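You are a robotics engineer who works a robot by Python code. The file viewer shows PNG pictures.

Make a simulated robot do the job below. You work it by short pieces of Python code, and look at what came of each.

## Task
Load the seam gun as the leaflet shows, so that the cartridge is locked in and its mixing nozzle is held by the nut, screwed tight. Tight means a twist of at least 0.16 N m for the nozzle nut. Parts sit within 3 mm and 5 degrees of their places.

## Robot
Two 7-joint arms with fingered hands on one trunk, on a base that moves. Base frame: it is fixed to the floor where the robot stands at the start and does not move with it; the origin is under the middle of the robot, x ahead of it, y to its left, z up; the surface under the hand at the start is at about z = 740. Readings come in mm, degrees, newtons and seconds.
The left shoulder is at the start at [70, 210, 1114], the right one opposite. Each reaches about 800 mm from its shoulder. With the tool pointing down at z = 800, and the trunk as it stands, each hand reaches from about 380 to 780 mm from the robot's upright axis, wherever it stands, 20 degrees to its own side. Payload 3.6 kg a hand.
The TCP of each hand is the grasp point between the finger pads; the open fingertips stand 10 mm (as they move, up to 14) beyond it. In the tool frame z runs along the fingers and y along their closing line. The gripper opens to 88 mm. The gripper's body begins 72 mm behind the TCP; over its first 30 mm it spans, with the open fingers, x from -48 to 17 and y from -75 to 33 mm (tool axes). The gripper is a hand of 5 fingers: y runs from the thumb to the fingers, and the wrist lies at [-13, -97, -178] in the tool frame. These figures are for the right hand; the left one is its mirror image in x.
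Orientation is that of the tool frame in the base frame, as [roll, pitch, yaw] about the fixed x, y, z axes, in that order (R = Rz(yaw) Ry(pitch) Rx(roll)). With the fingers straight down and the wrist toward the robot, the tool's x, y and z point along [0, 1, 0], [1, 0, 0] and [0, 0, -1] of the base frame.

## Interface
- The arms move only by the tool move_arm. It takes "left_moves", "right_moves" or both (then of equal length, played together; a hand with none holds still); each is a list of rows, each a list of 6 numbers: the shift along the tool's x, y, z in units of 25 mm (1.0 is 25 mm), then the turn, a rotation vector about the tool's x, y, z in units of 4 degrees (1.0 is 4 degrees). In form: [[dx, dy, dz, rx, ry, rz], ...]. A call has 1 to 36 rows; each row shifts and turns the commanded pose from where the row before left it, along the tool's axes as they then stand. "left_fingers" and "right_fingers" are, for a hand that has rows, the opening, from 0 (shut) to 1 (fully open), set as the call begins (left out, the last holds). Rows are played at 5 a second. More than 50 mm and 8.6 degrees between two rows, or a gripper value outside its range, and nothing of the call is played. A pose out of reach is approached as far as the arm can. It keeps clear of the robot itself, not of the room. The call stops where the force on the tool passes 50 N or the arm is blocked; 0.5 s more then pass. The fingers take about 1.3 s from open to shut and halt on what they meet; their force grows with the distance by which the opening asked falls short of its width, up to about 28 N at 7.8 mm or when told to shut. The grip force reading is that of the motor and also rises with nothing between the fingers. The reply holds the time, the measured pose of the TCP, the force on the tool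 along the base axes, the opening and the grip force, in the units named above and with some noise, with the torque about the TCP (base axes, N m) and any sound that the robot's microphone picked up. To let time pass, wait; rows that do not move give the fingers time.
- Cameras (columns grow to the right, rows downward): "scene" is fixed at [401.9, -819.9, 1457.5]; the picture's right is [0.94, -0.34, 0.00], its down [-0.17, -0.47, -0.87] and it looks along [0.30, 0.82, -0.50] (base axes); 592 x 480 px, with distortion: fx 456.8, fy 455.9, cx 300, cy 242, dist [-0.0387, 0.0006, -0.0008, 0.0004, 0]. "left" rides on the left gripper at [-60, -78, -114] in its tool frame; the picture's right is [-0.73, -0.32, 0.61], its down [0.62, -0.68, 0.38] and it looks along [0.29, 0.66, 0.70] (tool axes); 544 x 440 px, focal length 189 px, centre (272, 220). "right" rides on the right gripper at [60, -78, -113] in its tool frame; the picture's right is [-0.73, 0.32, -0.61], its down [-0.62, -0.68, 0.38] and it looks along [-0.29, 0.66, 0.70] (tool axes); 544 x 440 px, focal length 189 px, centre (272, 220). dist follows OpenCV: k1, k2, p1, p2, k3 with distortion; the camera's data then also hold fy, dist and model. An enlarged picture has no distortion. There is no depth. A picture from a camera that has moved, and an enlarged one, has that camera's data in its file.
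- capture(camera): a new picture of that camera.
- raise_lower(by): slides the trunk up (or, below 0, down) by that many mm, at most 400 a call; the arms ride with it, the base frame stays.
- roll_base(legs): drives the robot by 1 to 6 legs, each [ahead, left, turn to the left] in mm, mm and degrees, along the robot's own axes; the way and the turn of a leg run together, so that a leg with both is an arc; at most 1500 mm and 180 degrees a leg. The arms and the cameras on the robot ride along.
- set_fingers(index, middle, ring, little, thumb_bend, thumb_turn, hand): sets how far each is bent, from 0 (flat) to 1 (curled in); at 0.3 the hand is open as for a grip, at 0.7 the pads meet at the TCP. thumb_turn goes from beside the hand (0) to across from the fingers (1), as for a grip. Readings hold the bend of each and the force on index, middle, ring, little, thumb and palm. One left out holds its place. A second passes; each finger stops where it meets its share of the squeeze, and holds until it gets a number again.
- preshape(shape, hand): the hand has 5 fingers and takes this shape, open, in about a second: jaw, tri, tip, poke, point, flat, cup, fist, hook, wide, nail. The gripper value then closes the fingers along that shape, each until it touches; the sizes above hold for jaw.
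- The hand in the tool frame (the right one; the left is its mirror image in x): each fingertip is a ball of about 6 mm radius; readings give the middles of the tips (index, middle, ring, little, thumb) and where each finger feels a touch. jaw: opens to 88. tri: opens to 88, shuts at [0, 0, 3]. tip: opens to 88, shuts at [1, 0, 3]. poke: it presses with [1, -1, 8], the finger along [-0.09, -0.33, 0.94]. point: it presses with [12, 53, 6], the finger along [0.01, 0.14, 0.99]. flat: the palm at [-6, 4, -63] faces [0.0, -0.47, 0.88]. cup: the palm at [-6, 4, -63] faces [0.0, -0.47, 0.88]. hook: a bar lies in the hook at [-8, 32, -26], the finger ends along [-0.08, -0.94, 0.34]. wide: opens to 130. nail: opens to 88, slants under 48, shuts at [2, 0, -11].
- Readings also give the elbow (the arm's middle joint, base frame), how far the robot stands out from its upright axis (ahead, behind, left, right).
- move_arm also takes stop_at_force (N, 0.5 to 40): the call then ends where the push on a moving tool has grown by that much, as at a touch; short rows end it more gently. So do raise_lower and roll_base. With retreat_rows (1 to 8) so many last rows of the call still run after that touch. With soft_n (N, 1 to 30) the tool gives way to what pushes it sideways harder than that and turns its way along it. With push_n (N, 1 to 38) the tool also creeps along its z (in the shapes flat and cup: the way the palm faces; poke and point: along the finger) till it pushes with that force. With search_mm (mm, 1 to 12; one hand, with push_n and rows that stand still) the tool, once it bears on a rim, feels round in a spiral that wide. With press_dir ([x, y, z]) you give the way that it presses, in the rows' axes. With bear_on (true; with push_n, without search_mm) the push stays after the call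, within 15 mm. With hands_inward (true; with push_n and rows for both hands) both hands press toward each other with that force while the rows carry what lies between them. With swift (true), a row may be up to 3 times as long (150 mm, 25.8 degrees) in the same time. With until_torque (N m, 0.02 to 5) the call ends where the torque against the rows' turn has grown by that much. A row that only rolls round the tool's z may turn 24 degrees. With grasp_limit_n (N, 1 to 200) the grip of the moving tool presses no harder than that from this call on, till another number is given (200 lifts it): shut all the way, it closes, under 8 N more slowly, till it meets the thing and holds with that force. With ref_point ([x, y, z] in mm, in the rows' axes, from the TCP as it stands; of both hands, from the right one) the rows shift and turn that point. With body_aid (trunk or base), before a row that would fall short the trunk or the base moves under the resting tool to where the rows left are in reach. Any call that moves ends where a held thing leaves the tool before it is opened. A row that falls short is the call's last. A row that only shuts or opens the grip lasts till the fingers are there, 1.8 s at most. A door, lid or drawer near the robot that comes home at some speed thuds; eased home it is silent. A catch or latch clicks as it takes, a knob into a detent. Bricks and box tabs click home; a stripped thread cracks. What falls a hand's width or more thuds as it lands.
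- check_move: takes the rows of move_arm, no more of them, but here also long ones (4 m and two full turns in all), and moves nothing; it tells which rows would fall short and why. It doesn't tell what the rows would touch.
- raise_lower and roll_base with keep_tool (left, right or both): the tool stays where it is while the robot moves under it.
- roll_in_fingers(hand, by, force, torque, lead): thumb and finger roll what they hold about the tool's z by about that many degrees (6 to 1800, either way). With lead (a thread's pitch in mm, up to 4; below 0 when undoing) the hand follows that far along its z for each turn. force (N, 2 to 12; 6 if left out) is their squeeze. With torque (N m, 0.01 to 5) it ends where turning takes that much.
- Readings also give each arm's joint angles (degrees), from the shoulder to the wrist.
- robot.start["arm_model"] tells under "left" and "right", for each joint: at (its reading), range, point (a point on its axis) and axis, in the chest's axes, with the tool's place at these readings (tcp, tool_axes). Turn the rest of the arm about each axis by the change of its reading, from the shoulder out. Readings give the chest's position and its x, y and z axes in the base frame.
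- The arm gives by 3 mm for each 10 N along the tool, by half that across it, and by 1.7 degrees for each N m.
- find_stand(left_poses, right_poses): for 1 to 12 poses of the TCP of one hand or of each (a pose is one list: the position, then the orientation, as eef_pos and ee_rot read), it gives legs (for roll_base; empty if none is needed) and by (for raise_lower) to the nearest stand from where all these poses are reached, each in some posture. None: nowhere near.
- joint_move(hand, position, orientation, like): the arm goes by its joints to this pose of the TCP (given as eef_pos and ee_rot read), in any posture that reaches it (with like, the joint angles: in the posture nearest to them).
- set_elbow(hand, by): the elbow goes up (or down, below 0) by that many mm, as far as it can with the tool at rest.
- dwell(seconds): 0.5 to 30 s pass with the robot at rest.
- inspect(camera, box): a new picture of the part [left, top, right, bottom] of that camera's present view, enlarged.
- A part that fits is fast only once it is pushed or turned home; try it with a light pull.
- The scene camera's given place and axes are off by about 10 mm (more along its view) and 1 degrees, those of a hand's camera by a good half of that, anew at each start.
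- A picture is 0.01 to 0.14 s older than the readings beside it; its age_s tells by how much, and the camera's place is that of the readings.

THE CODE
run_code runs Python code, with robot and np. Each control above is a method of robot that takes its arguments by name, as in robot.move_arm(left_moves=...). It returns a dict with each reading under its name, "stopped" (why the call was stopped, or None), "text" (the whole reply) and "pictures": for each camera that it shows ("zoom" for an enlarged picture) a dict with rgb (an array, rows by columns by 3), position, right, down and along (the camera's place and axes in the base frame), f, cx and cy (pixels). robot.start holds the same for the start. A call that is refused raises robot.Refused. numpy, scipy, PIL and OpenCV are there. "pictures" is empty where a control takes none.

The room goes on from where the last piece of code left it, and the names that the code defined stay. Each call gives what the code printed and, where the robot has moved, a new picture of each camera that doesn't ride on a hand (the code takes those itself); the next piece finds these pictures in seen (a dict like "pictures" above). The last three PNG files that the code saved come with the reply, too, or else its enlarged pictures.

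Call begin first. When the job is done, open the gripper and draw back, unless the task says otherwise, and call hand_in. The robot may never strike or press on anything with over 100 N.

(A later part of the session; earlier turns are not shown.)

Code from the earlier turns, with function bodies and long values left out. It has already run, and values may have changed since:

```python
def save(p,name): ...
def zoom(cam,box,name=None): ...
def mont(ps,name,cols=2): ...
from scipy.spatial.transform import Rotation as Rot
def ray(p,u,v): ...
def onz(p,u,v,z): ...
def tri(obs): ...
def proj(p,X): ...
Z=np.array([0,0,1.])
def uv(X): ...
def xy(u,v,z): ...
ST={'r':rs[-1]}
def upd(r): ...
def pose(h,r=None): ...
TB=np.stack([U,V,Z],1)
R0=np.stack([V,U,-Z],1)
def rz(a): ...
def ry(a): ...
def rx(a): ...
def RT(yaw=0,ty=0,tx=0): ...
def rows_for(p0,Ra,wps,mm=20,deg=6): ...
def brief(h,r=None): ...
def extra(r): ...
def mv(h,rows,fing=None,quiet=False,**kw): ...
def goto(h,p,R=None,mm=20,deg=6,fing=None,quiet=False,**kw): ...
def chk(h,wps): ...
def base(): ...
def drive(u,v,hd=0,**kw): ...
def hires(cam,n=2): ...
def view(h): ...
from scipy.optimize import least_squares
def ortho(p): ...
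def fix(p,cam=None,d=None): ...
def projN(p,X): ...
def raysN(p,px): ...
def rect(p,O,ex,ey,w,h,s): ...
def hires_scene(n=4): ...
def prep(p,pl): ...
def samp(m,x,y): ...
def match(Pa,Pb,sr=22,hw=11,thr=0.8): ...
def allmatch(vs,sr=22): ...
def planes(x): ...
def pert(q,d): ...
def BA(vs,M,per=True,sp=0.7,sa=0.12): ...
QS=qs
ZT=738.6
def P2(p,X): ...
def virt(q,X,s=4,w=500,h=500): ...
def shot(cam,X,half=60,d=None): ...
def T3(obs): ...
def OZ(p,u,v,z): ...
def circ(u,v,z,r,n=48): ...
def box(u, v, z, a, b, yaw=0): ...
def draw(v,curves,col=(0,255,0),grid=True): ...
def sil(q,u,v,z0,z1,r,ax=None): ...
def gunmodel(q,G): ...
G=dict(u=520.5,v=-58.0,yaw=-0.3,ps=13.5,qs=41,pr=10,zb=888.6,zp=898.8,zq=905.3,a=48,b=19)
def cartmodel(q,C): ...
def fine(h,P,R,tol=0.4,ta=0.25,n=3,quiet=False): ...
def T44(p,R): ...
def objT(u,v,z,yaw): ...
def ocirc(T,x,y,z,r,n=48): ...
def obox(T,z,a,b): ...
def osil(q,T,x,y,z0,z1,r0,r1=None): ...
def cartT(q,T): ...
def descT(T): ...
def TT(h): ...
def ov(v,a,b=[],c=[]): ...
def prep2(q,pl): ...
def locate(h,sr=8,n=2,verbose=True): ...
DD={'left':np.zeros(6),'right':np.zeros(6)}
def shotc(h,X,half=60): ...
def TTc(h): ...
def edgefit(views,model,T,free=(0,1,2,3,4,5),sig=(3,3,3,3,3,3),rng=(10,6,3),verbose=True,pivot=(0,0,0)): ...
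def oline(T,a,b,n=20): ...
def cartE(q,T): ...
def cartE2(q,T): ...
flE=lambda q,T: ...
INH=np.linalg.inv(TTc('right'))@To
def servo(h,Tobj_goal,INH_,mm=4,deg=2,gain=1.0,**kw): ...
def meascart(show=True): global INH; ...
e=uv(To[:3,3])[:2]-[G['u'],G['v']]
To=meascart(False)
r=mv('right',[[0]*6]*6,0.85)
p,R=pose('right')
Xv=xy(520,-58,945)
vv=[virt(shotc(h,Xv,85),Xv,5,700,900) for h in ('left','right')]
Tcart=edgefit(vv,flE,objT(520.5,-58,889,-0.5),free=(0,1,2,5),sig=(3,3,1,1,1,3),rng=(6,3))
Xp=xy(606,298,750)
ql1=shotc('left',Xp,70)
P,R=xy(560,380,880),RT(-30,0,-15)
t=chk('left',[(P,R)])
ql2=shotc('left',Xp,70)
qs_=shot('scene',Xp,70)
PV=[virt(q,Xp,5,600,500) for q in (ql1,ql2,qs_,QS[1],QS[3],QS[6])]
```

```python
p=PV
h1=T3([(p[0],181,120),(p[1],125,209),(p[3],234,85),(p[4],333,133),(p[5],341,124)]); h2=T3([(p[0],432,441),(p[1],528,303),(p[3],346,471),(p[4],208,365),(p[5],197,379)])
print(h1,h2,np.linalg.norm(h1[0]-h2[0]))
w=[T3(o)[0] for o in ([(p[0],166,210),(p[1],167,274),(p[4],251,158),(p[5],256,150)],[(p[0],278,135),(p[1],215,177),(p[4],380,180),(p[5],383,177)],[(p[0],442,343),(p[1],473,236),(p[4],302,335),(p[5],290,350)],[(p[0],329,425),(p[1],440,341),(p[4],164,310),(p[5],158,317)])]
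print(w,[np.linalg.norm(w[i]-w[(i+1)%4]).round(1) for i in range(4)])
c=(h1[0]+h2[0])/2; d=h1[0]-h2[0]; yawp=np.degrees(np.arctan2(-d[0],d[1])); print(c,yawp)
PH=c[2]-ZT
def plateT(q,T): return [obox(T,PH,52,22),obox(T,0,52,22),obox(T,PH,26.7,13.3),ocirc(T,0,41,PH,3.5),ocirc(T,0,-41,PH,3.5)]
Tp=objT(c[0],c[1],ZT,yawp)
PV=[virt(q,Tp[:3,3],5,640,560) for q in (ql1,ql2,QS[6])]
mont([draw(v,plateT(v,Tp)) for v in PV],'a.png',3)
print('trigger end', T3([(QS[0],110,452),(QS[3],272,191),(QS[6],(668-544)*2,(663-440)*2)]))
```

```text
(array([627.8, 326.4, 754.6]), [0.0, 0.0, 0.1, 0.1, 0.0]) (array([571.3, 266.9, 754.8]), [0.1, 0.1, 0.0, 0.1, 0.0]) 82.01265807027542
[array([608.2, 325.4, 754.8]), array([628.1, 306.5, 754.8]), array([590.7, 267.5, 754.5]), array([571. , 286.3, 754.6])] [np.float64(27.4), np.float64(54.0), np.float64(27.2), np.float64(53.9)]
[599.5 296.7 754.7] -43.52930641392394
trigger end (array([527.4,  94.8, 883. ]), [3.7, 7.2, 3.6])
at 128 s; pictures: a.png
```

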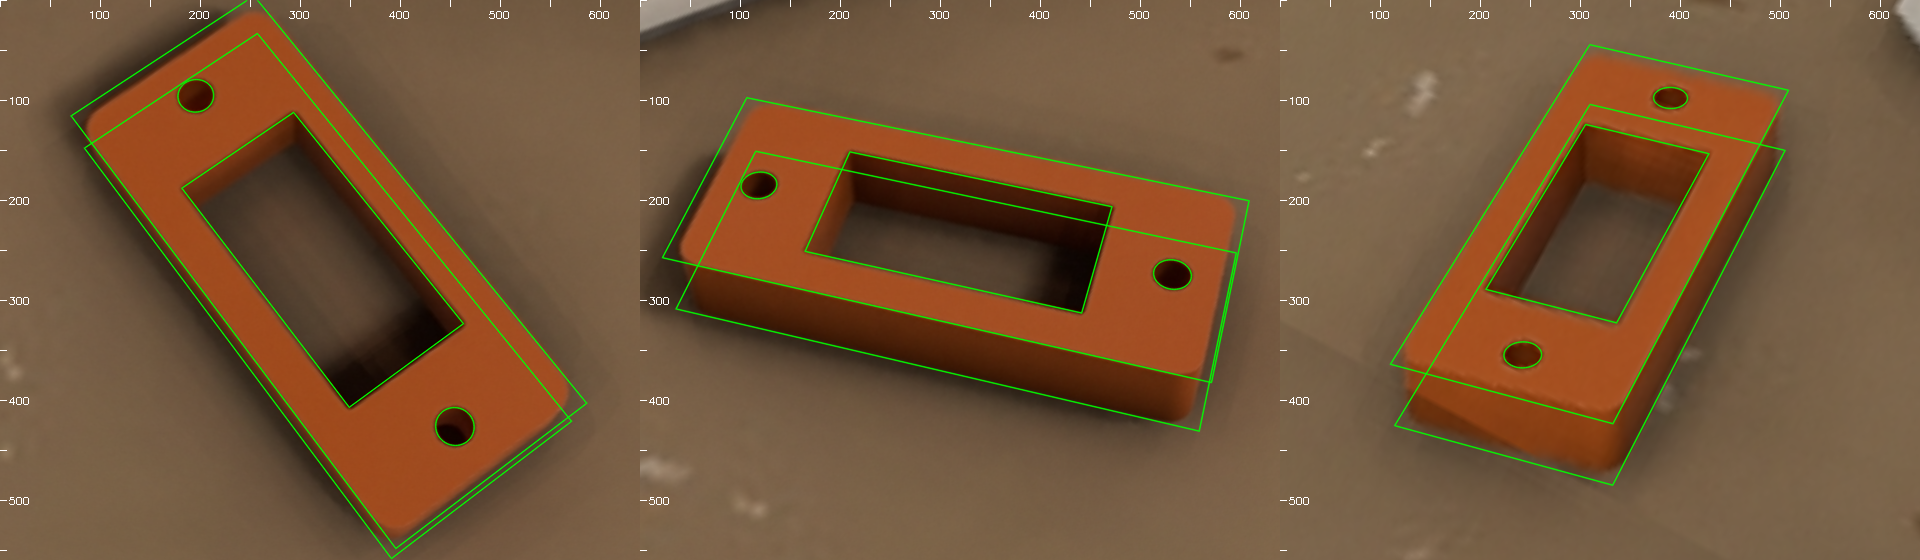

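```python
def plateT(q,T): return [obox(T,PH,50.5,21.5),obox(T,PH,27,13.6),ocirc(T,0,41,PH,3.5),ocirc(T,0,-41,PH,3.5)]
goto('left',xy(540,330,1110),RT(-20,0,0),mm=25,deg=5)
goto('right',xy(520,-60,1100),mm=15)
print(chk('right',[(xy(530,-200,1100),RT(0,20))]))
goto('right',xy(530,-200,1100),RT(0,20),mm=20,deg=6)
def graspT(Tobj,along,h,ty): return Tobj@T44([0,along,h],TB.T@R0@ry(ty))
Tg=graspT(Tp,-35,13,20); print(uv(Tg[:3,3]))
def p6(T): return [float(a) for a in list(T[:3,3])+list(Rot.from_matrix(T[:3,:3]).as_euler('xyz',degrees=True))]
r=robot.find_stand(right_poses=[p6(Tg)]); print(r['text'])
print(ST['r']['right_joint angles'],ST['r']['right_elbow'],ST['r']['stands out'])
```

```text
left uvz [ 538.7  329.3 1110.8] rot(u,v,z) [  0.   -0.1 -20.4] F [0.6 0.4 0. ] M [0.0, 0.01, -0.02] w 87.5 ff [0.1, 0.0, 0.0, 0.0, 0.0, 0.1] stop None
  >> left joints allow a turn about the tool's z of: [50.0, -90.0]
right uvz [ 521.   -60.4 1100.3] rot(u,v,z) [-0.1 -0.  87.1] F [ 0.1 -0.4  0.6] M [-0.04, -0.02, -0.02] w 74.2 ff [0.0, 0.0, 0.0, 0.0, 0.1, 0.0] stop None
  >> right joints allow a turn about the tool's z of: [160.0, -40.0]
every row is in reach
right fingertips at the last pose, as now bent (base frame): [[602.0, 22.0, 1099.0], [608.0, 9.0, 1094.0], [572.0, -35.0, 1135.0], [575.0, -46.0, 1138.0], [523.0, -15.0, 1098.0]]
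right uvz [ 529.2 -200.4 1100.8] rot(u,v,z) [20.   0.3 -0.1] F [ 1.5  0.2 -0.2] M [0.01, 0.02, 0.02] w 74.2 ff [0.0, 0.0, 0.0, 0.0, 0.0, 0.0] stop None
  >> right joints allow a turn about the tool's z of: [80.0, -110.0]
[575.4 271.3 751.6]
legs: [[75.0, 150.0, 0.0]]
by: -100.0
[131.3, 63.7, -106.2, 125.1, 90.9, -64.4, 72.3] [434.6, -381.7, 1213.1] [538.0, 267.0, 572.0, 541.0]
at 135 s; pictures: scene
```

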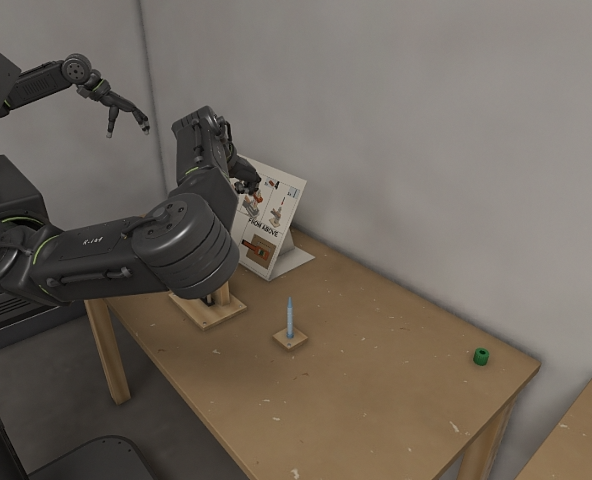

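```python
AM=robot.start['arm_model']
def FK(h,q):
    m=AM[h]; R=np.eye(3); t=np.zeros(3); pts=[]
    for i in range(7):
        a=np.array(m['axis'][i]); a=a/np.linalg.norm(a); p=np.array(m['point'][i]); pts.append(R@p+t)
        Ri=Rot.from_rotvec(a*np.radians(q[i]-m['at'][i])).as_matrix(); t=R@(p-Ri@p)+t; R=R@Ri
    return R@np.array(m['tcp'])+t, R@np.array(m['tool_axes']).T, np.array(pts)
def IK(h,T,bu,bv,cz=1114.5,hd=0,q0=None,w=0.02):
    Rb=rz(hd)@TB; c=xy(bu,bv,cz); p=Rb.T@(T[:3,3]-c); R=Rb.T@T[:3,:3]; rg=np.array(AM[h]['range']); mid=rg.mean(1); half=(rg[:,1]-rg[:,0])/2
    q0=np.clip(np.array(ST['r'][h+'_joint angles'] if q0 is None else q0,float),rg[:,0]+.5,rg[:,1]-.5)
    def f(q):
        a,B,_=FK(h,q); return np.concatenate([a-p,3*np.degrees(Rot.from_matrix(B.T@R).as_rotvec()),3*((q-mid)/half)**4])
    s=least_squares(f,q0,bounds=(rg[:,0],rg[:,1])); q=s.x; a,B,pts=FK(h,q)
    return q,np.linalg.norm(s.fun[:6]),np.minimum(q-rg[:,0],rg[:,1]-q).min(),uv(Rb@pts[3]+c)
q=ST['r']['right_joint angles']; a,B,pts=FK('right',q); ca=np.array(ST['r']['chest axes']).T
print(ca@a+ST['r']['chest position'],pose('right')[0],np.degrees(Rot.from_matrix((ca@B).T@pose('right')[1]).as_rotvec()))
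for bu in (0,40):
  for bv in (250,330,420):
    for cz in (1114,1014):
        q,e,m,el=IK('right',Tg,bu,bv,cz); print(bu,bv,cz,q,'err %.1f margin %.0f'%(e,m),'elbow',el)
Tg2=graspT(objT(G['u'],G['v'],893,G['yaw']),-35,13,20); Tg3=graspT(objT(G['u'],G['v'],1030,G['yaw']),-35,13,20)
for bu,bv in ((20,330),(20,200),(20,100),(20,0),(68,-33)):
    for T in (Tg2,Tg3):
        q,e,m,el=IK('right',T,bu,bv); print('gun',bu,bv,q,'err %.1f margin %.0f'%(e,m),'elbow',el)
```

```text
[ 563.2   -1.2 1100.9] [ 565.9   -0.4 1100.8] [ 0.2 -0.2 -0.2]
0 250 1114 [  82.4    3.4 -118.7   78.1   44.5  -71.8  146.1] err 0.1 margin 9 elbow [ 370.9   46.1 1060.4]
0 250 1014 [ 102.3    2.7 -124.5   88.2   61.6  -69.8  147.9] err 0.1 margin 11 elbow [ 371.5   48.3 1064.2]
0 330 1114 [  81.5   18.2 -116.2   89.2   37.3  -71.5  143.7] err 0.1 margin 9 elbow [ 362.1   47.7 1057.5]
0 330 1014 [ 102.1   17.5 -124.    98.8   53.8  -69.9  145.9] err 0.1 margin 11 elbow [ 364.1   49.4 1061.5]
0 420 1114 [  75.2   35.1 -107.2   96.2   29.4  -69.6  134. ] err 0.1 margin 11 elbow [ 323.6   55.  1038.1]
0 420 1014 [  98.4   35.5 -119.5  105.7   45.5  -69.7  136.9] err 0.1 margin 11 elbow [ 331.3   51.3 1039. ]
40 250 1114 [  86.5    2.9 -124.1   88.    46.   -74.2  155.6] err 0.1 margin 7 elbow [ 413.7   47.4 1079.7]
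40 250 1014 [ 106.4    1.8 -127.3   97.6   62.4  -71.   156.5] err 0.1 margin 10 elbow [ 407.2   52.3 1084.7]
40 330 1114 [  85.    18.4 -121.9   98.6   37.3  -74.6  152.5] err 0.1 margin 6 elbow [ 404.1   45.1 1073.6]
40 330 1014 [ 105.9   17.1 -127.6  108.1   53.6  -71.8  154.2] err 0.1 margin 9 elbow [ 400.7   50.2 1079.9]
40 420 1114 [  77.6   37.5 -112.4  105.6   27.4  -73.4  140.9] err 0.1 margin 8 elbow [ 359.    43.3 1047.8]
40 420 1014 [ 102.1   36.9 -124.1  115.2   44.   -72.4  144.1] err 0.1 margin 9 elbow [ 365.    43.9 1053. ]
gun 20 330 [ 42.9  85.7 -48.3  96.5  99.5 -45.5  10.9] err 0.0 margin 35 elbow [ 132.3 -185.6 1094.8]
gun 20 330 [102.8  85.  -87.5  94.5 102.7 -65.1  15.9] err 0.0 margin 16 elbow [ 141.6 -184.4 1128. ]
gun 20 200 [ 65.3  79.2 -71.3 114.7  73.8 -46.4  46. ] err 0.0 margin 29 elbow [ 168.1 -307.5 1087.8]
gun 20 200 [108.   78.2 -93.3 112.6  90.7 -61.3  43.6] err 0.0 margin 20 elbow [ 174.7 -305.7 1141.1]
gun 20 100 [ 78.9  67.5 -86.3 121.6  58.3 -52.1  70.4] err 0.0 margin 22 elbow [ 229.4 -383.6 1088.7]
gun 20 100 [ 113.6   66.  -100.   119.5   82.2  -59.9   65.3] err 0.0 margin 21 elbow [ 227.7 -380.1 1170.4]
gun 20 0 [ 90.1  50.5 -99.3 121.8  49.7 -57.1  91.7] err 0.0 margin 22 elbow [ 305.  -429.6 1110.5]
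gun 20 0 [ 117.7   49.  -104.9  119.7   76.6  -58.9   84.9] err 0.0 margin 22 elbow [ 287.8 -424.5 1211.7]
gun 68 -33 [  96.7   45.9 -107.2  130.9   44.5  -61.5  106.8] err 0.1 margin 13 elbow [ 368.4 -445.3 1133.4]
gun 68 -33 [ 123.6   45.2 -107.8  128.6   74.7  -60.2   98.1] err 0.0 margin 15 elbow [ 336.5 -442.8 1237.9]
at 135 s; pictures: none, as the robot has not moved
```

```python
r=drive(0,350); brief('right'); brief('left')
locate('right',sr=20)
Tg=graspT(Tp,-35,13,20)
wp=[(Tg[:3,3]+Z*300,RT(-20,20)),(Tg[:3,3]+Z*150,Tg[:3,:3]),(Tg[:3,3]+Z*50,Tg[:3,:3]),(Tg[:3,3],Tg[:3,:3])]
print(chk('right',wp))
```

```text
base (array([ -3.8, 344.1]), 0.5) None
right uvz [ 457.8  182.3 1099.9] rot(u,v,z) [19.9  0.2 -0.2] F [-0.2  0.4  0.9] M [-0.01, -0.03, -0.01] w 74.2 ff [0.0, 0.1, 0.0, 0.0, 0.0, 0.1] stop None
left uvz [ 469.9  711.6 1111.5] rot(u,v,z) [ -0.1  -0.2 -20.5] F [-0.8  0.8 -0.7] M [0.01, 0.03, 0.01] w 87.5 ff [0.1, 0.1, 0.0, 0.0, 0.1, 0.0] stop None
locate right n 487 342 med px 0.08 dpos [-1.6 -1.5  0.5] drot [0.02, 0.06, -0.11]
every row is in reach
right fingertips at the last pose, as now bent (base frame): [[486.0, 448.0, 751.0], [482.0, 435.0, 746.0], [424.0, 427.0, 788.0], [419.0, 417.0, 790.0], [403.0, 475.0, 750.0]]
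at 138 s; pictures: scene, 367_zoom.png, 368_zoom.png, 369_zoom.png
```

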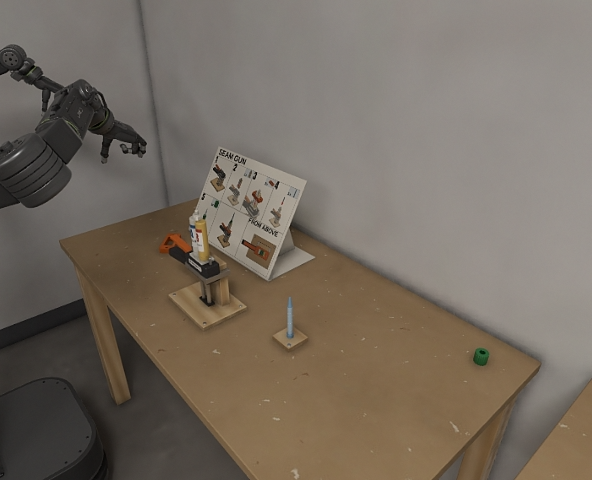

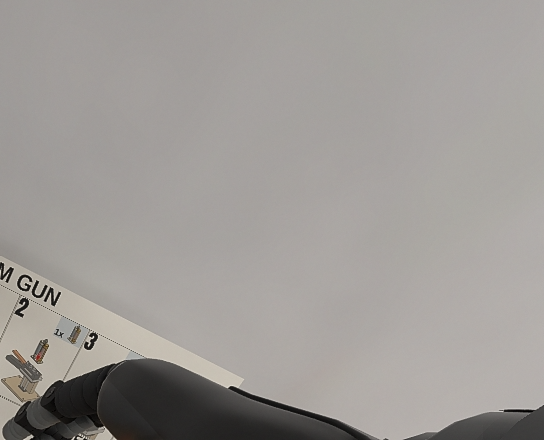

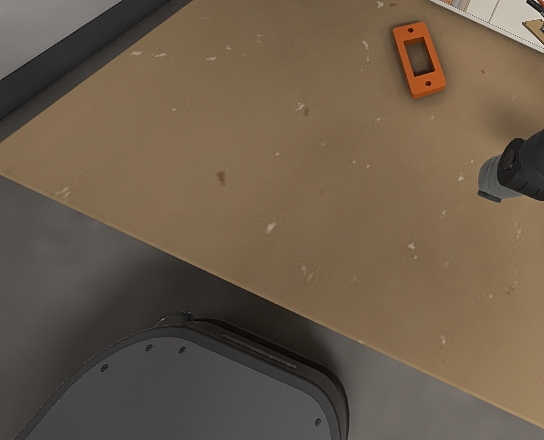

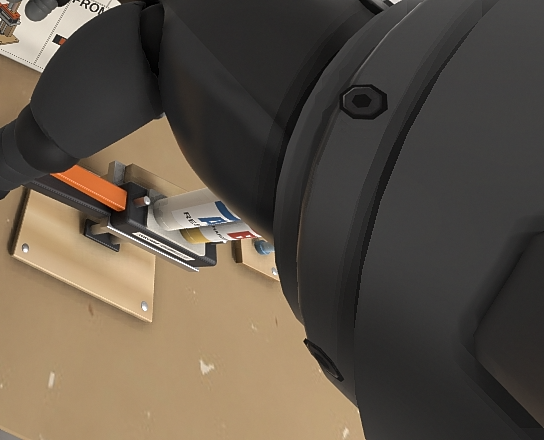

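```python
def el(h='right'): print('   elbow',uv(ST['r'][h+'_elbow']),ST['r'][h+'_joint angles'])
goto('right',*wp[0],mm=20,deg=5); el()
goto('right',*wp[1],mm=20,deg=5,fing=0.72); el()
e=uv(ST['r']['right_elbow'])
if np.hypot(e[0]-520,e[1]+58)>170:
    goto('right',*wp[2],mm=12,deg=5); el()
upd(robot.dwell(seconds=0.5)); locate('right')
v=virt(shotc('right',Tp[:3,3],75),Tp[:3,3],5,700,700); v0=virt(shot('scene',Tp[:3,3]+Z*30,100),Tp[:3,3]+Z*30,3.5,700,700)
mont([draw(v,plateT(v,Tp)),draw(v0,plateT(v0,Tp))],'a.png'); print(ST['r']['right_fingertips'])
```

```text
right uvz [ 576.1  269.7 1051.6] rot(u,v,z) [ 19.8   0.1 -20. ] F [-0.8  0.3  0.5] M [0.02, 0.02, 0.02] w 74.2 ff [0.0, 0.0, 0.0, 0.0, 0.0, 0.0] stop None
  >> right joints allow a turn about the tool's z of: [70.0, -130.0]
   elbow [ 310.9  -17.  1243.4] [120.2, 34.1, -109.9, 104.0, 74.5, -64.7, 102.3]
right uvz [574.8 273.7 901.9] rot(u,v,z) [ 20.2   0.1 -43.4] F [-0.9  0.   0. ] M [-0.01, -0.03, -0.02] w 62.9 ff [0.1, 0.0, 0.0, 0.1, 0.0, 0.0] stop None
  >> right joints allow a turn about the tool's z of: [90.0, -210.0]
   elbow [ 354.1   36.1 1180.4] [106.2, 23.5, -119.0, 104.0, 56.6, -73.6, 141.0]
right uvz [574.9 270.8 802.2] rot(u,v,z) [ 20.1   0.1 -43.8] F [-0.2  0.7  0.5] M [-0.02, 0.01, 0.0] w 62.9 ff [0.0, 0.0, 0.1, 0.0, 0.0, 0.1] stop None
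  >> right joints allow a turn about the tool's z of: [90.0, -360.0]
   elbow [ 368.2   53.4 1123.5] [96.0, 19.8, -124.6, 98.2, 46.6, -69.1, 148.2]
locate right n 638 576 med px 0.14 dpos [-1.1 -0.9  0.6] drot [0.01, 0.04, 0.09]
[[6.6, 37.1, 2.8], [-6.6, 37.7, 3.3], [-21.3, -6.2, -46.2], [-30.2, -6.9, -52.9], [-0.2, -38.0, 3.2]]
at 145 s; pictures: scene, a.png
```

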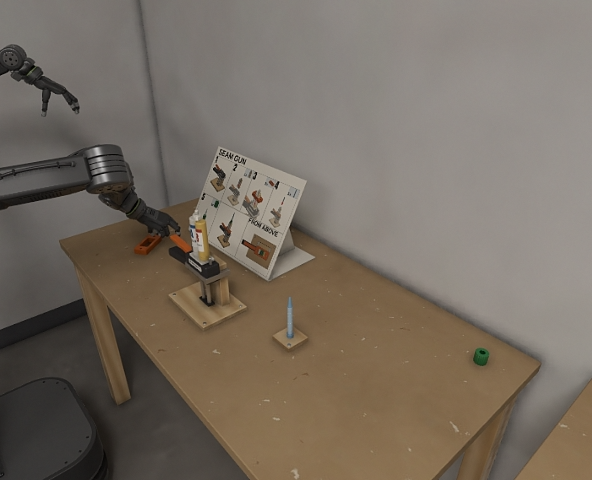

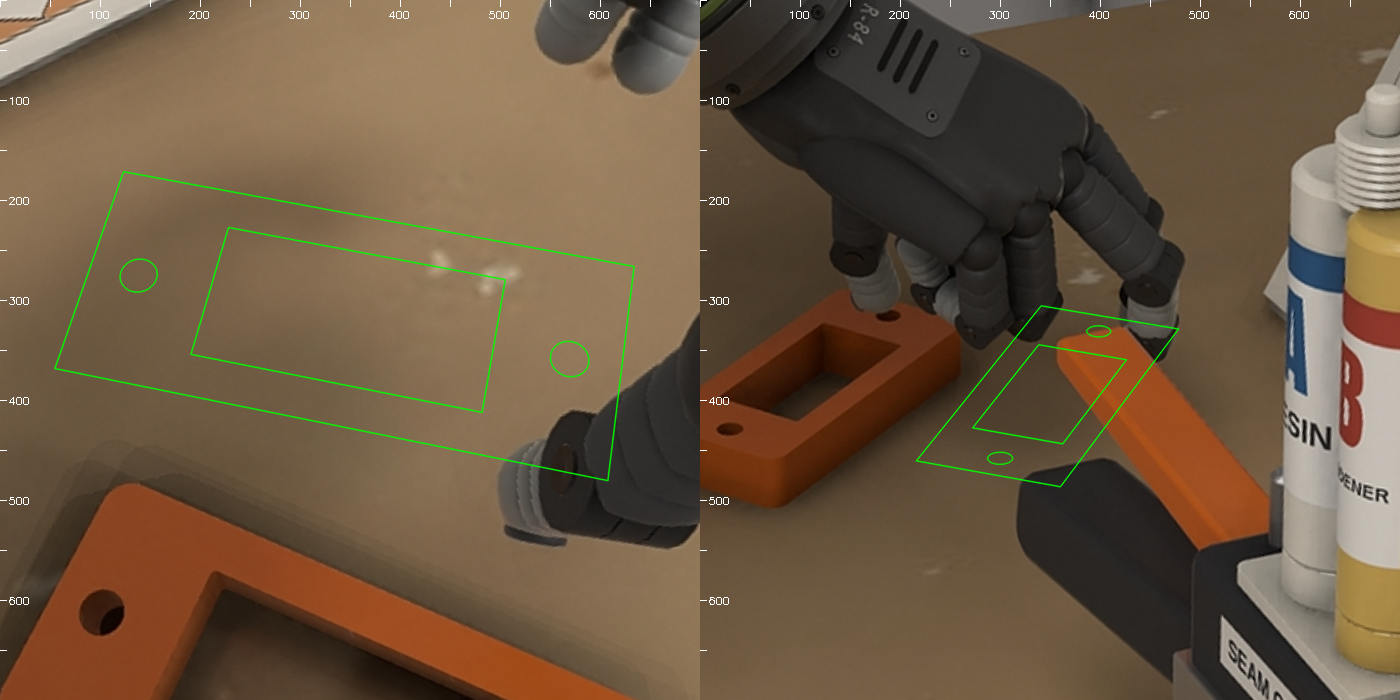

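```python
print(ST['r']['text'])
a=hires('right'); save(a,'a.png')
Xp=xy(545,330,750)
s1=virt(shot('scene',Xp,110),Xp,3.5,700,600); r=upd(robot.dwell(seconds=3)); extra(r); s2=virt(shot('scene',Xp,110),Xp,3.5,700,600)
mont([draw(s1,[]),draw(s2,[])],'b.png')
```

```text
time_s: 145.4
left_eef_pos: [187.3, 830.8, 1110.5]
left_ee_rot: [179.8, 0.0, 90.2]
left_wrist_force: [0.7, -0.6, 0.6]
left_mean force: [-0.12, 0.17, -0.31]
left_moment: [0.01, -0.02, 0.0]
left_width: 87.5
left_gripper_force: 0.0
left_shape: jaw
left_bend: [0.3, 0.3, 0.3, 0.3, 0.3, 0.97]
left_finger forces: [0.0, 0.0, 0.0, 0.0, 0.0, 0.1]
left_fingertips: [[-5.9, 48.6, 1.9], [9.1, 50.2, 3.1], [22.7, 50.3, 0.7], [35.9, 48.1, -15.1], [-0.4, -50.1, 0.7]]
left_joint angles: [-21.6, 103.8, 45.5, 104.4, 106.1, -71.4, 4.7]
left_elbow: [-188.0, 836.6, 1185.8]
right_eef_pos: [441.9, 456.4, 802.2]
right_ee_rot: [-179.9, -20.2, 66.9]
right_wrist_force: [-0.9, 0.2, 0.2]
right_mean force: [-0.14, 0.28, 0.37]
right_moment: [0.01, 0.02, 0.0]
right_width: 62.9
right_gripper_force: 0.1
right_shape: tri
right_bend: [0.42, 0.41, 0.95, 0.96, 0.41, 0.99]
right_finger forces: [0.0, 0.0, 0.0, 0.0, 0.1, 0.0]
right_fingertips: [[6.6, 37.1, 2.8], [-6.6, 37.7, 3.3], [-21.3, -6.2, -46.2], [-30.2, -6.9, -52.9], [-0.2, -38.0, 3.2]]
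right_joint angles: [96.0, 19.9, -124.6, 98.2, 46.6, -69.1, 148.3]
right_elbow: [325.6, 180.1, 1123.5]
trunk travel left (down, up): [-645.0, 295.0]
robot x, y, heading: [-125.2, 320.5, 21.2]
stands out: [619.0, 267.0, 573.0, 362.0]
chest position: [-120.2, 322.7, 1108.3]
chest axes: [[0.9342, 0.3567, -0.0026], [-0.3568, 0.9342, -0.0012], [0.002, 0.0021, 1.0]]
at 148 s; pictures: scene, a.png, b.png
```

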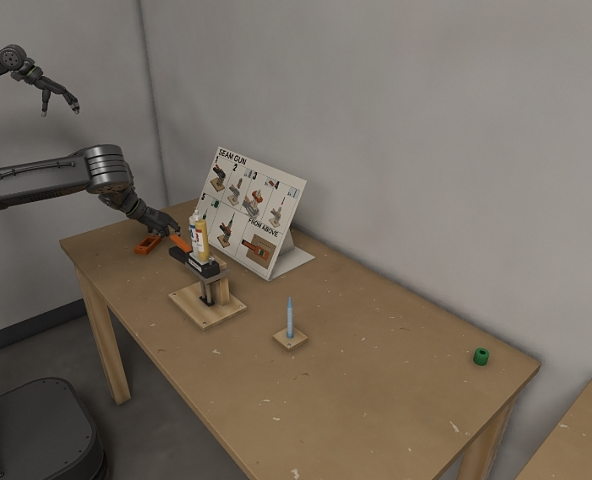

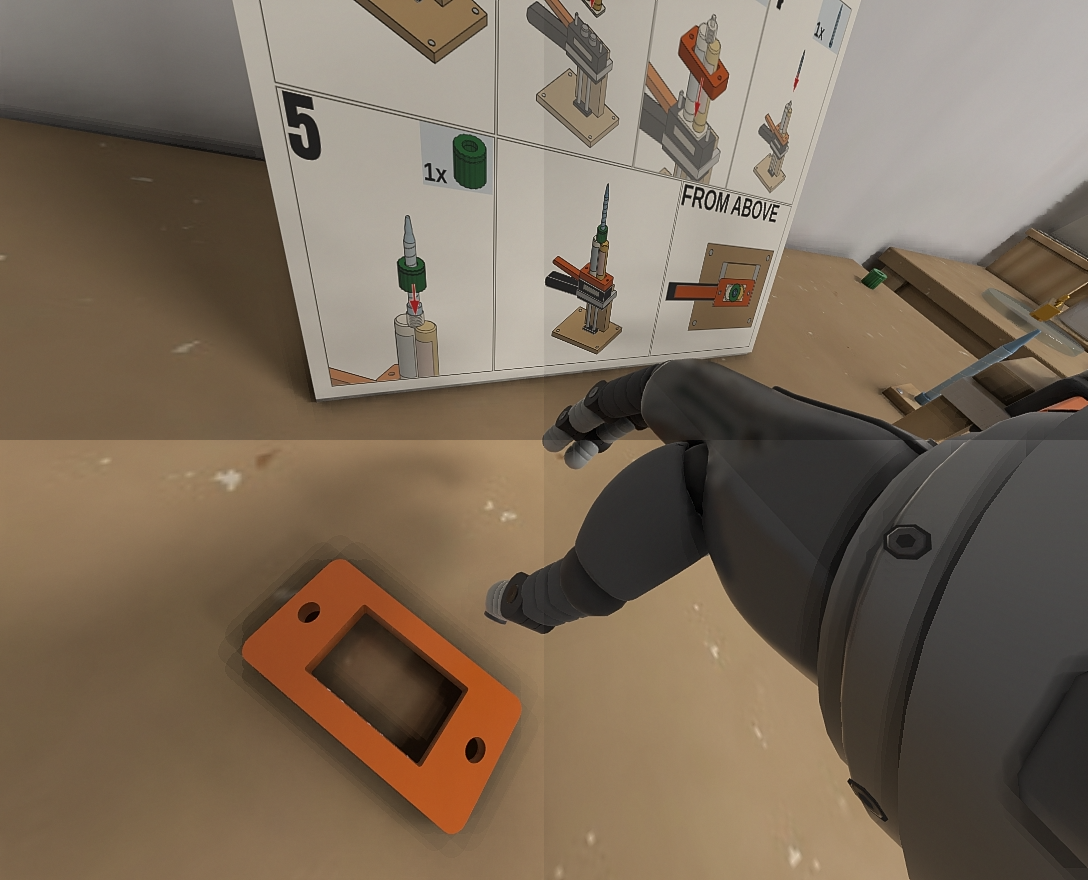

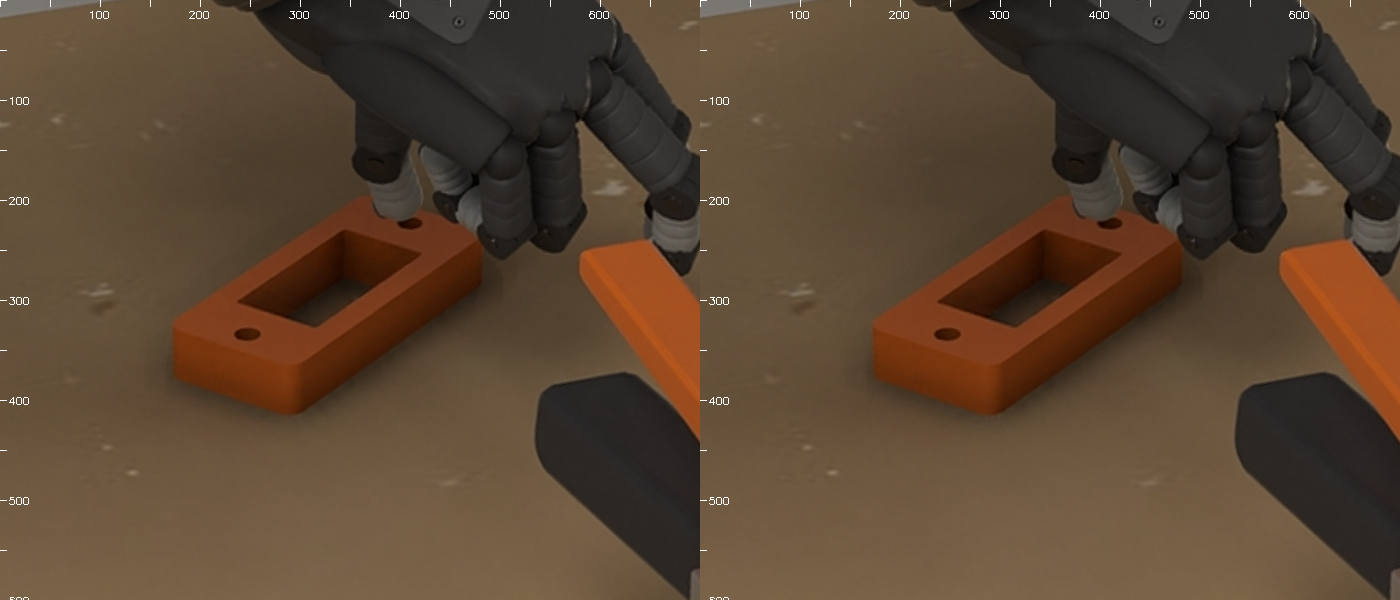

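```python
locate('right'); a['tcp']=pose('right'); qa=pert(fix(a),DD['right'])
h1=T3([(qa,308,612),(s2,409,223)]); h2=T3([(qa,475,749),(s2,247,334)]); print(h1,h2,np.linalg.norm(h1[0]-h2[0]))
c=(h1[0]+h2[0])/2; d=h1[0]-h2[0]; yawp=np.degrees(np.arctan2(-d[0],d[1])); print(c,yawp)
def plateE(q,T,z=16):
    a,b=27,13.6
    return [oline(T,[b,-a+1,z],[b,a-1,z]),oline(T,[-b,-a+1,z],[-b,a-1,z]),oline(T,[-b+1,a,z],[b-1,a,z],12),oline(T,[-b+1,-a,z],[b-1,-a,z],12),ocirc(T,0,41,z,3.5,20),ocirc(T,0,-41,z,3.5,20)]
Tp=objT(c[0],c[1],ZT,yawp); Xp=Tp[:3,3]+Z*16
vv=[virt(shotc(h,Xp,70),Xp,6,760,660) for h in ('right','scene')]
Tp=edgefit(vv,plateE,Tp,free=(0,1,2,5),rng=(5,3))
mont([draw(v,plateT(v,Tp)) for v in vv],'a.png')
Tg=graspT(Tp,-35,13,20)
print(chk('right',[(Tg[:3,3]+Z*50,Tg[:3,:3]),(Tg[:3,3],Tg[:3,:3])]))
b=base()[0]; print(IK('right',Tg,b[0],b[1],1108))
```

```text
locate right n 638 574 med px 0.14 dpos [-1.1 -0.8  0.5] drot [0.01, 0.04, 0.09]
(array([574.9, 360.4, 754.6]), [0.0, 0.0]) (array([507.8, 313.1, 754.7]), [0.1, 0.1]) 82.05630616420157
[541.3 336.8 754.6] -54.79049351778331
edgefit d [0.16, -0.25, 0.24, -0.17] n 210 med 0.49 -> uvz [541.2 336.5 738.8] tilt(u,v) yaw [  0.   0. -55.]
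every row is in reach
right fingertips at the last pose, as now bent (base frame): [[404.0, 464.0, 750.0], [398.0, 452.0, 746.0], [344.0, 452.0, 787.0], [338.0, 444.0, 789.0], [338.0, 500.0, 748.0]]
(array([  93.1,    3.8, -131.2,   95.6,   53.9,  -76.5,  169.7]), np.float64(0.17239725966199332), np.float64(2.3118951604975564), array([ 371.9,  134.2, 1106.2]))
at 148 s; pictures: scene, a.png
```

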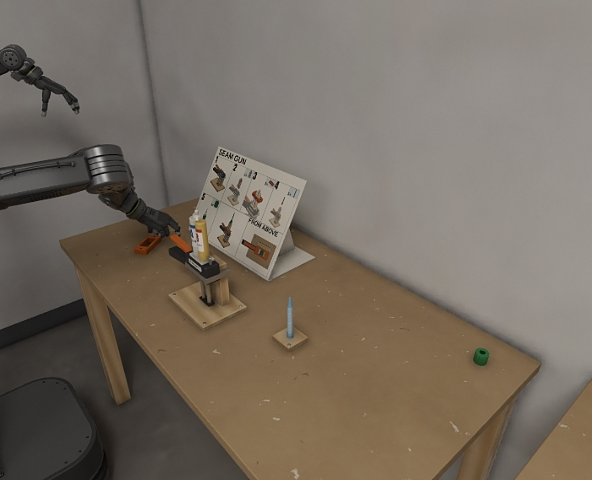

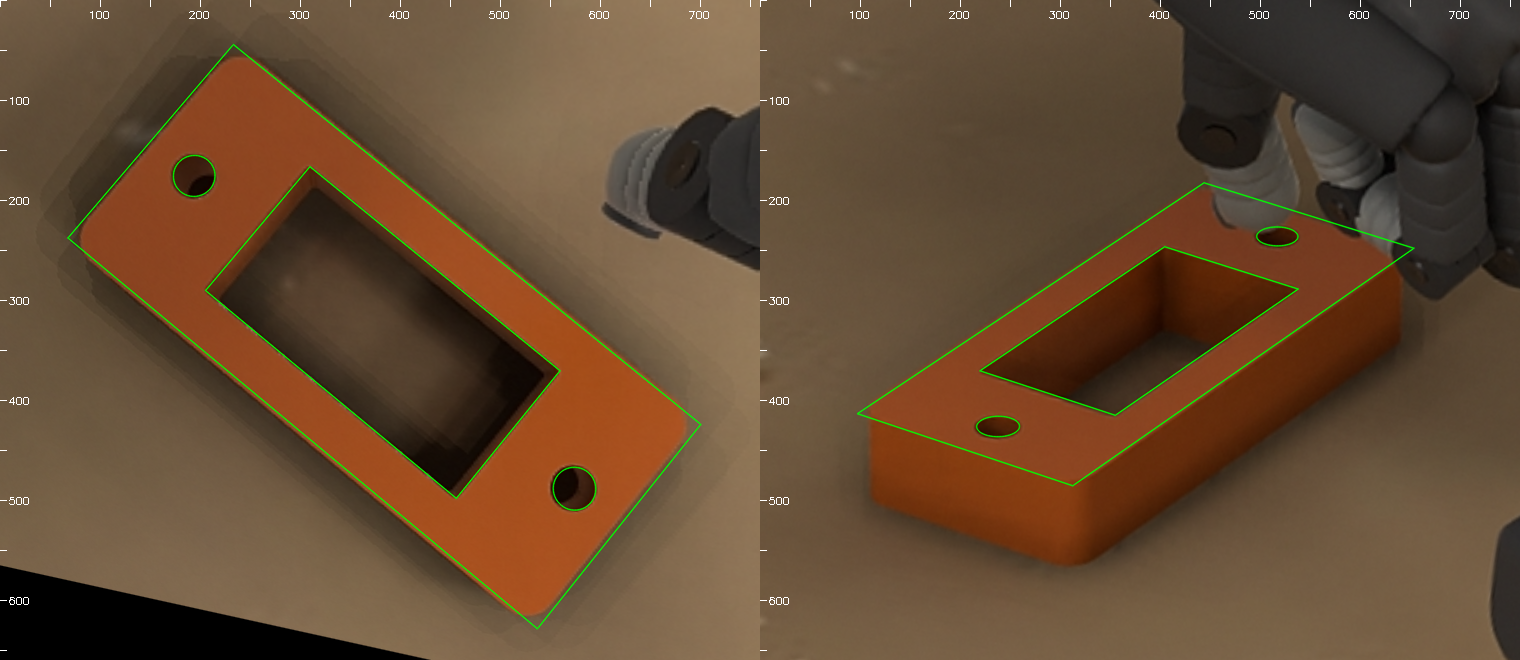

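```python
def plateT(q,T): return [obox(T,16,50,22),obox(T,16,27,13.6),ocirc(T,0,41,16,3.5),ocirc(T,0,-41,16,3.5)]
print(IK('right',Tg,-65,344,1108))
r=drive(-65,344,hd=0.5)
def corr(h,T):
    return T[:3,3]-DD[h][:3], Rot.from_rotvec(-np.radians(DD[h][3:])).as_matrix()@T[:3,:3]
P,R=corr('right',Tg)
t=chk('right',[(P+Z*45,R),(P,R)]); print(t)
if t.startswith('every'):
    goto('right',P+Z*45,R,mm=12,deg=4); goto('right',P+Z*22,R,mm=6,stop_at_force=3); el()
upd(robot.dwell(seconds=0.5)); locate('right')
vv=[virt(shotc(h,Xp,75),Xp,5,760,660) for h in ('right','scene')]
mont([draw(v,plateT(v,Tp)) for v in vv],'a.png'); print(uv(TTc('right')[:3,3]-Tg[:3,3]))
```

```text
(array([  87.9,    5. , -125.1,   81.1,   52.4,  -73.6,  156.1]), np.float64(0.11438939494337268), np.float64(7.437380741755689), array([ 309.5,  129.6, 1080.6]))
base (array([-61.6, 344.1]), 0.40000000000000213) None
every row is in reach
right fingertips at the last pose, as now bent (base frame): [[403.0, 463.0, 751.0], [396.0, 452.0, 746.0], [343.0, 452.0, 787.0], [336.0, 444.0, 790.0], [337.0, 500.0, 748.0]]
right uvz [513.2 318.1 798.2] rot(u,v,z) [ 20.1  -0.1 -55.2] F [-0.6 -1.2  0.2] M [-0.01, 0.03, 0.01] w 62.9 ff [0.0, 0.1, 0.0, 0.1, 0.1, 0.0] stop None
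  >> right joints allow a turn about the tool's z of: [40.0, -360.0]
right uvz [513.7 315.5 771.5] rot(u,v,z) [ 20.1  -0.1 -55.2] F [-1.5 -0.1 -0.6] M [-0.02, 0.02, 0.0] w 62.9 ff [0.0, 0.1, 0.0, 0.0, 0.0, 0.0] stop None
  >> right joints allow a turn about the tool's z of: [40.0, -360.0]
   elbow [ 316.5  113.8 1087.6] [89.8, 8.0, -121.9, 86.6, 51.8, -77.6, 156.1]
locate right n 609 512 med px 0.14 dpos [-1.7 -0.3  1.1] drot [0.01, -0.03, 0.03]
[-0.2 -1.  20.9]
at 154 s; pictures: scene, a.png
```

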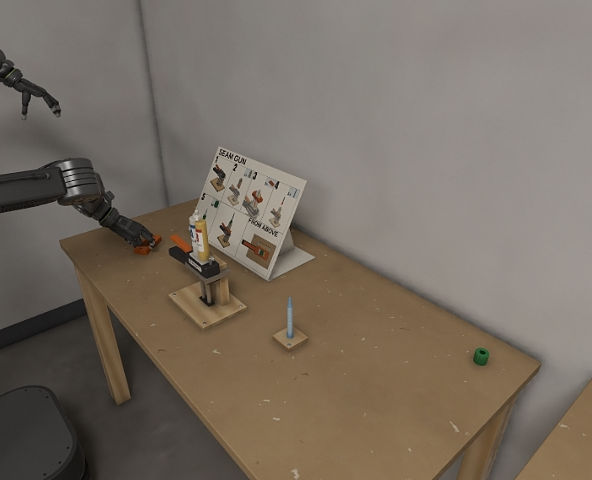

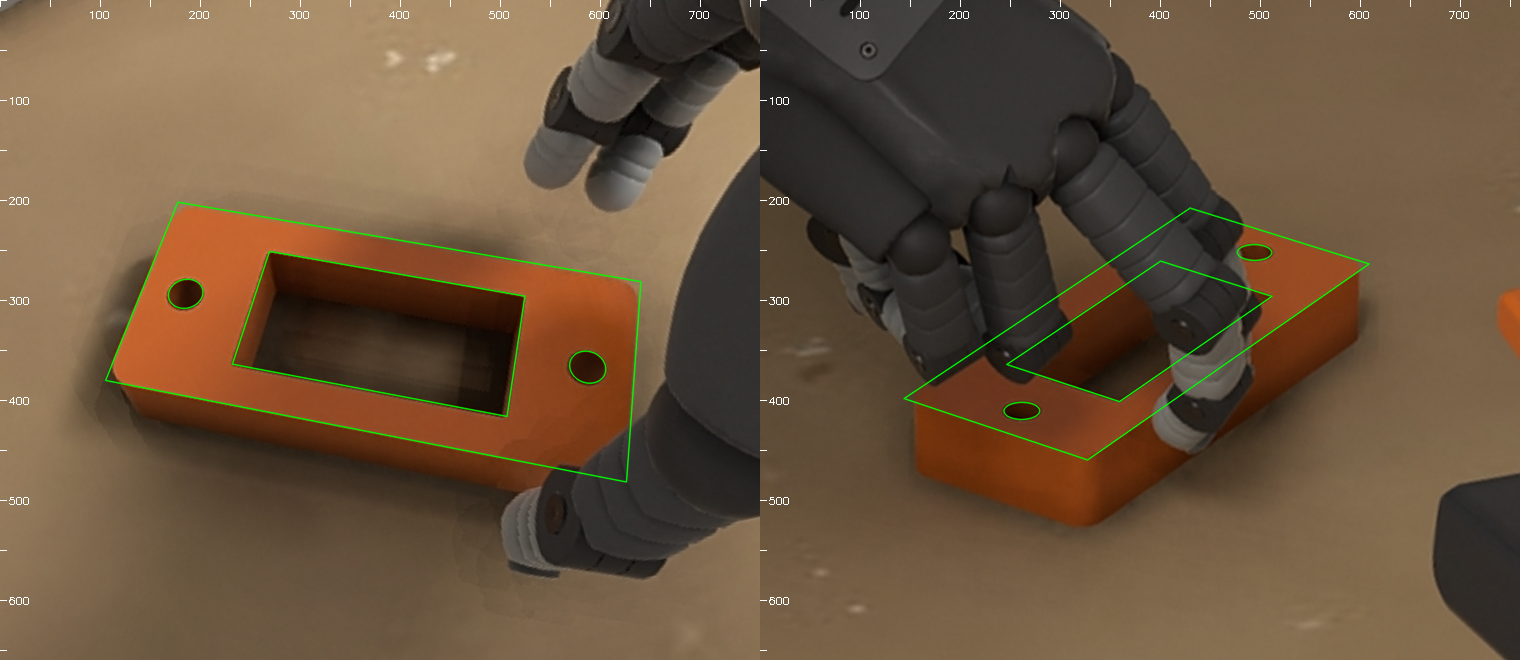

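```python
P,R=corr('right',Tg)
goto('right',P,R,mm=3,stop_at_force=3); upd(robot.dwell(seconds=0.5))
e=Tg[:3,3]-TTc('right')[:3,3]; print('err',uv(e))
if abs(e[2])>0.8: goto('right',pose('right')[0]+0.6*e,R,mm=1,stop_at_force=3); print('err',uv(Tg[:3,3]-TTc('right')[:3,3]))
r=mv('right',[[0]*6]*8,0.0,grasp_limit_n=5)
r=mv('right',[[0]*6]*5,0.0,grasp_limit_n=22); print(r['right_fingertips'],r.get('right_touch'),r['right_gripper_force'])
locate('right')
vv=[virt(shotc(h,Xp,75),Xp,5,760,660) for h in ('right','scene')]
Tp2=edgefit(vv[:1],plateE,Tp,free=(0,1,5),rng=(10,5,3))
mont([draw(v,plateT(v,Tp2)) for v in vv],'a.png')
INH=np.linalg.inv(TTc('right'))@Tp2
```

```text
right uvz [513.7 317.3 754.4] rot(u,v,z) [ 20.   -0.2 -54.6] F [-0.  -0.1  2.5] M [-0.04, -0.06, 0.01] w 63.2 ff [0.0, 1.8, 0.0, 0.1, 0.1, 0.1] stop stopped in row 7 (right hand): the force on the tool changed by as much as was asked; the commanded pose now lies on the row's line, as far along as the tool got
  >> right joints allow a turn about the tool's z of: [40.0, -360.0] | stopped in row 7 (right hand): the force on the tool changed by as much as was asked; the commanded pose now lies on the row's line, as far along as the tool got
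err [ 0.4 -0.6 -3.7]
right uvz [514.  316.6 754.5] rot(u,v,z) [ 19.8   0.2 -54.9] F [ 1.3 -0.4  0.9] M [-0.05, -0.02, 0.05] w 62.7 ff [0.0, 1.2, 0.2, 0.1, 0.1, 0.0] stop stopped in row 3 (right hand): the force on the tool changed by as much as was asked; the commanded pose now lies on the row's line, as far along as the tool got
  >> right joints allow a turn about the tool's z of: [40.0, -360.0] | stopped in row 3 (right hand): the force on the tool changed by as much as was asked; the commanded pose now lies on the row's line, as far along as the tool got
err [ 0.3  0.1 -3.8]
right uvz [513.5 316.8 754.3] rot(u,v,z) [ 19.6   0.2 -55. ] F [-0.3  0.2  1.3] M [-0.07, 0.04, -0.02] w 39.8 ff [2.6, 4.0, 0.0, 0.0, 4.9, 0.0] stop None
  >> right joints allow a turn about the tool's z of: [40.0, -360.0]
right uvz [513.9 317.3 752.4] rot(u,v,z) [ 19.8   0.3 -55.1] F [-0.8 -0.1  0.4] M [-0.05, -0.04, 0.02] w 32.8 ff [11.6, 11.5, 0.0, 0.0, 22.3, 0.0] stop None
  >> right joints allow a turn about the tool's z of: [40.0, -360.0]
[[6.9, 23.7, 4.2], [-6.9, 23.4, 3.3], [-21.4, -4.3, -54.7], [-30.4, -3.4, -59.4], [0.2, -26.0, 3.2]] [[7.0, 20.9, 4.0], [-7.0, 21.1, 2.8], None, None, [0.0, -23.1, 2.1]] 22.2
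locate right n 490 412 med px 0.15 dpos [-2.3 -0.3  0.3] drot [0.04, -0.04, 0.02]
edgefit d [-1.94, 0.2, -0.17] n 99 med 0.29 -> uvz [540.3 338.2 738.8] tilt(u,v) yaw [  0.    0.  -55.1]
at 161 s; pictures: scene, a.png
```

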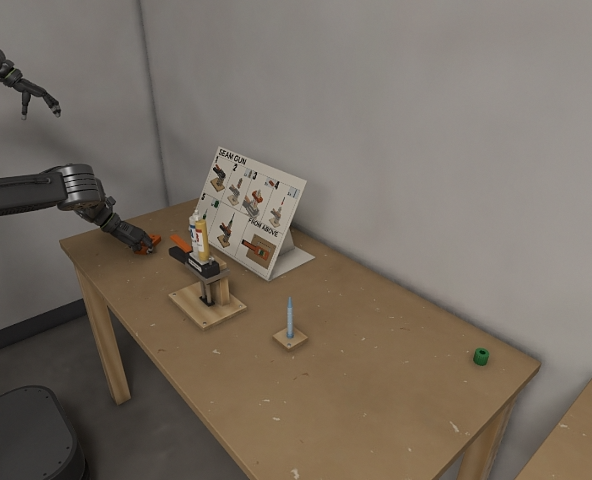

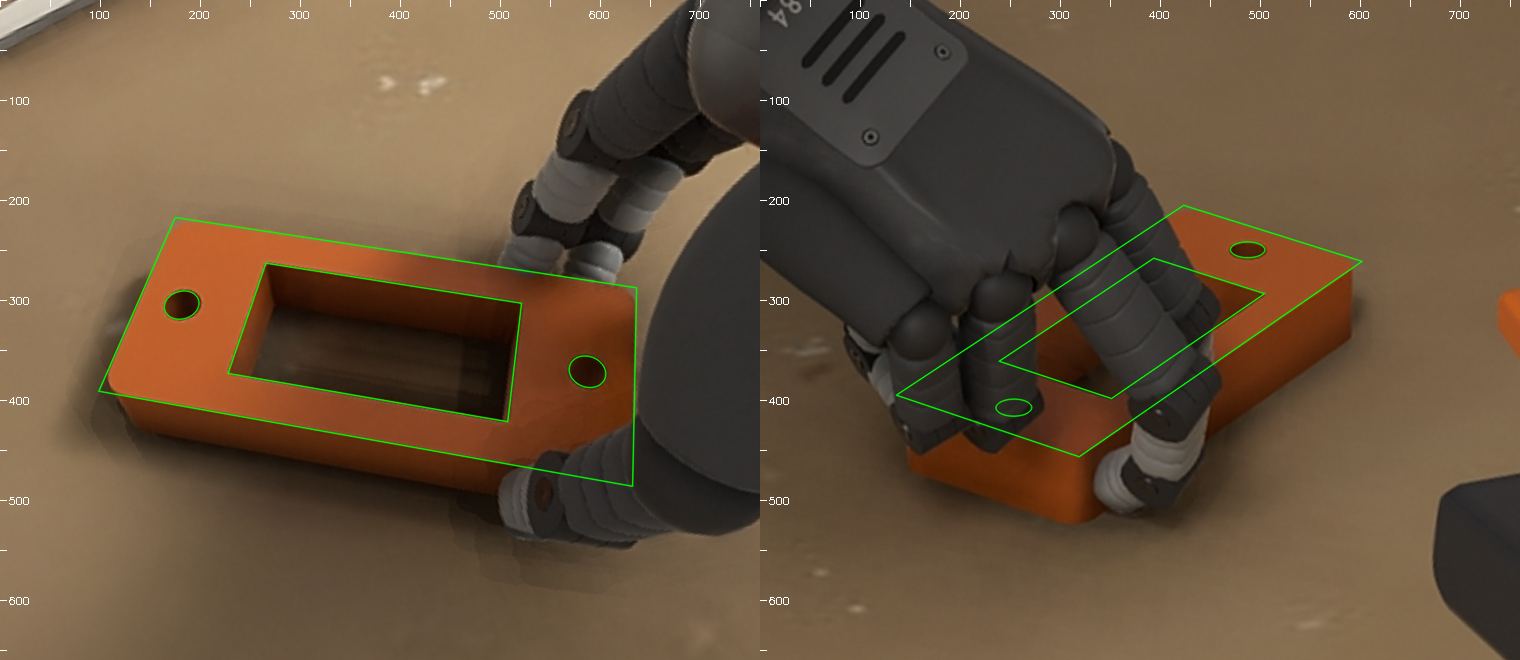

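```python
p,R=pose('right'); goto('right',p+Z*40,mm=5)
def measplate(cams=('right','scene'),show=True,free=(0,1,2,3,4,5),model=None,rng=(10,5,3),extra_=None):
    for h in cams:
        if h!='scene': locate(h,verbose=False,sr=10)
    T0=TTc('right')@INH; Xp=T0[:3,3]+Z*12
    vv=[virt(shotc(h,Xp,75),Xp,6,820,700) for h in cams]
    T=edgefit(vv,model or plateE,T0,free=free,rng=rng)
    if show: mont([ov(v,plateT(v,T),extra_(v) if extra_ else []) for v in vv],'a.png',2)
    return T
upd(robot.dwell(seconds=1)); T=measplate(('right',)); print(descT(TTc('right')@INH))
```

```text
right uvz [513.7 318.  792.7] rot(u,v,z) [ 19.7   0.3 -55. ] F [-0.7  0.7 -1. ] M [-0.01, 0.0, -0.02] w 33.9 ff [8.8, 7.5, 0.0, 0.1, 16.4, 0.0] stop None
  >> right joints allow a turn about the tool's z of: [40.0, -360.0]
edgefit d [0.42, 0.26, -0.64, -1.14, -0.57, -0.33] n 99 med 0.25 -> uvz [540.8 338.5 779.1] tilt(u,v) yaw [ -1.3  -0.5 -55.5]
uvz [540.3 338.7 779.8] tilt(u,v) yaw [ -0.2   0.  -55.1]
at 164 s; pictures: scene, a.png
```

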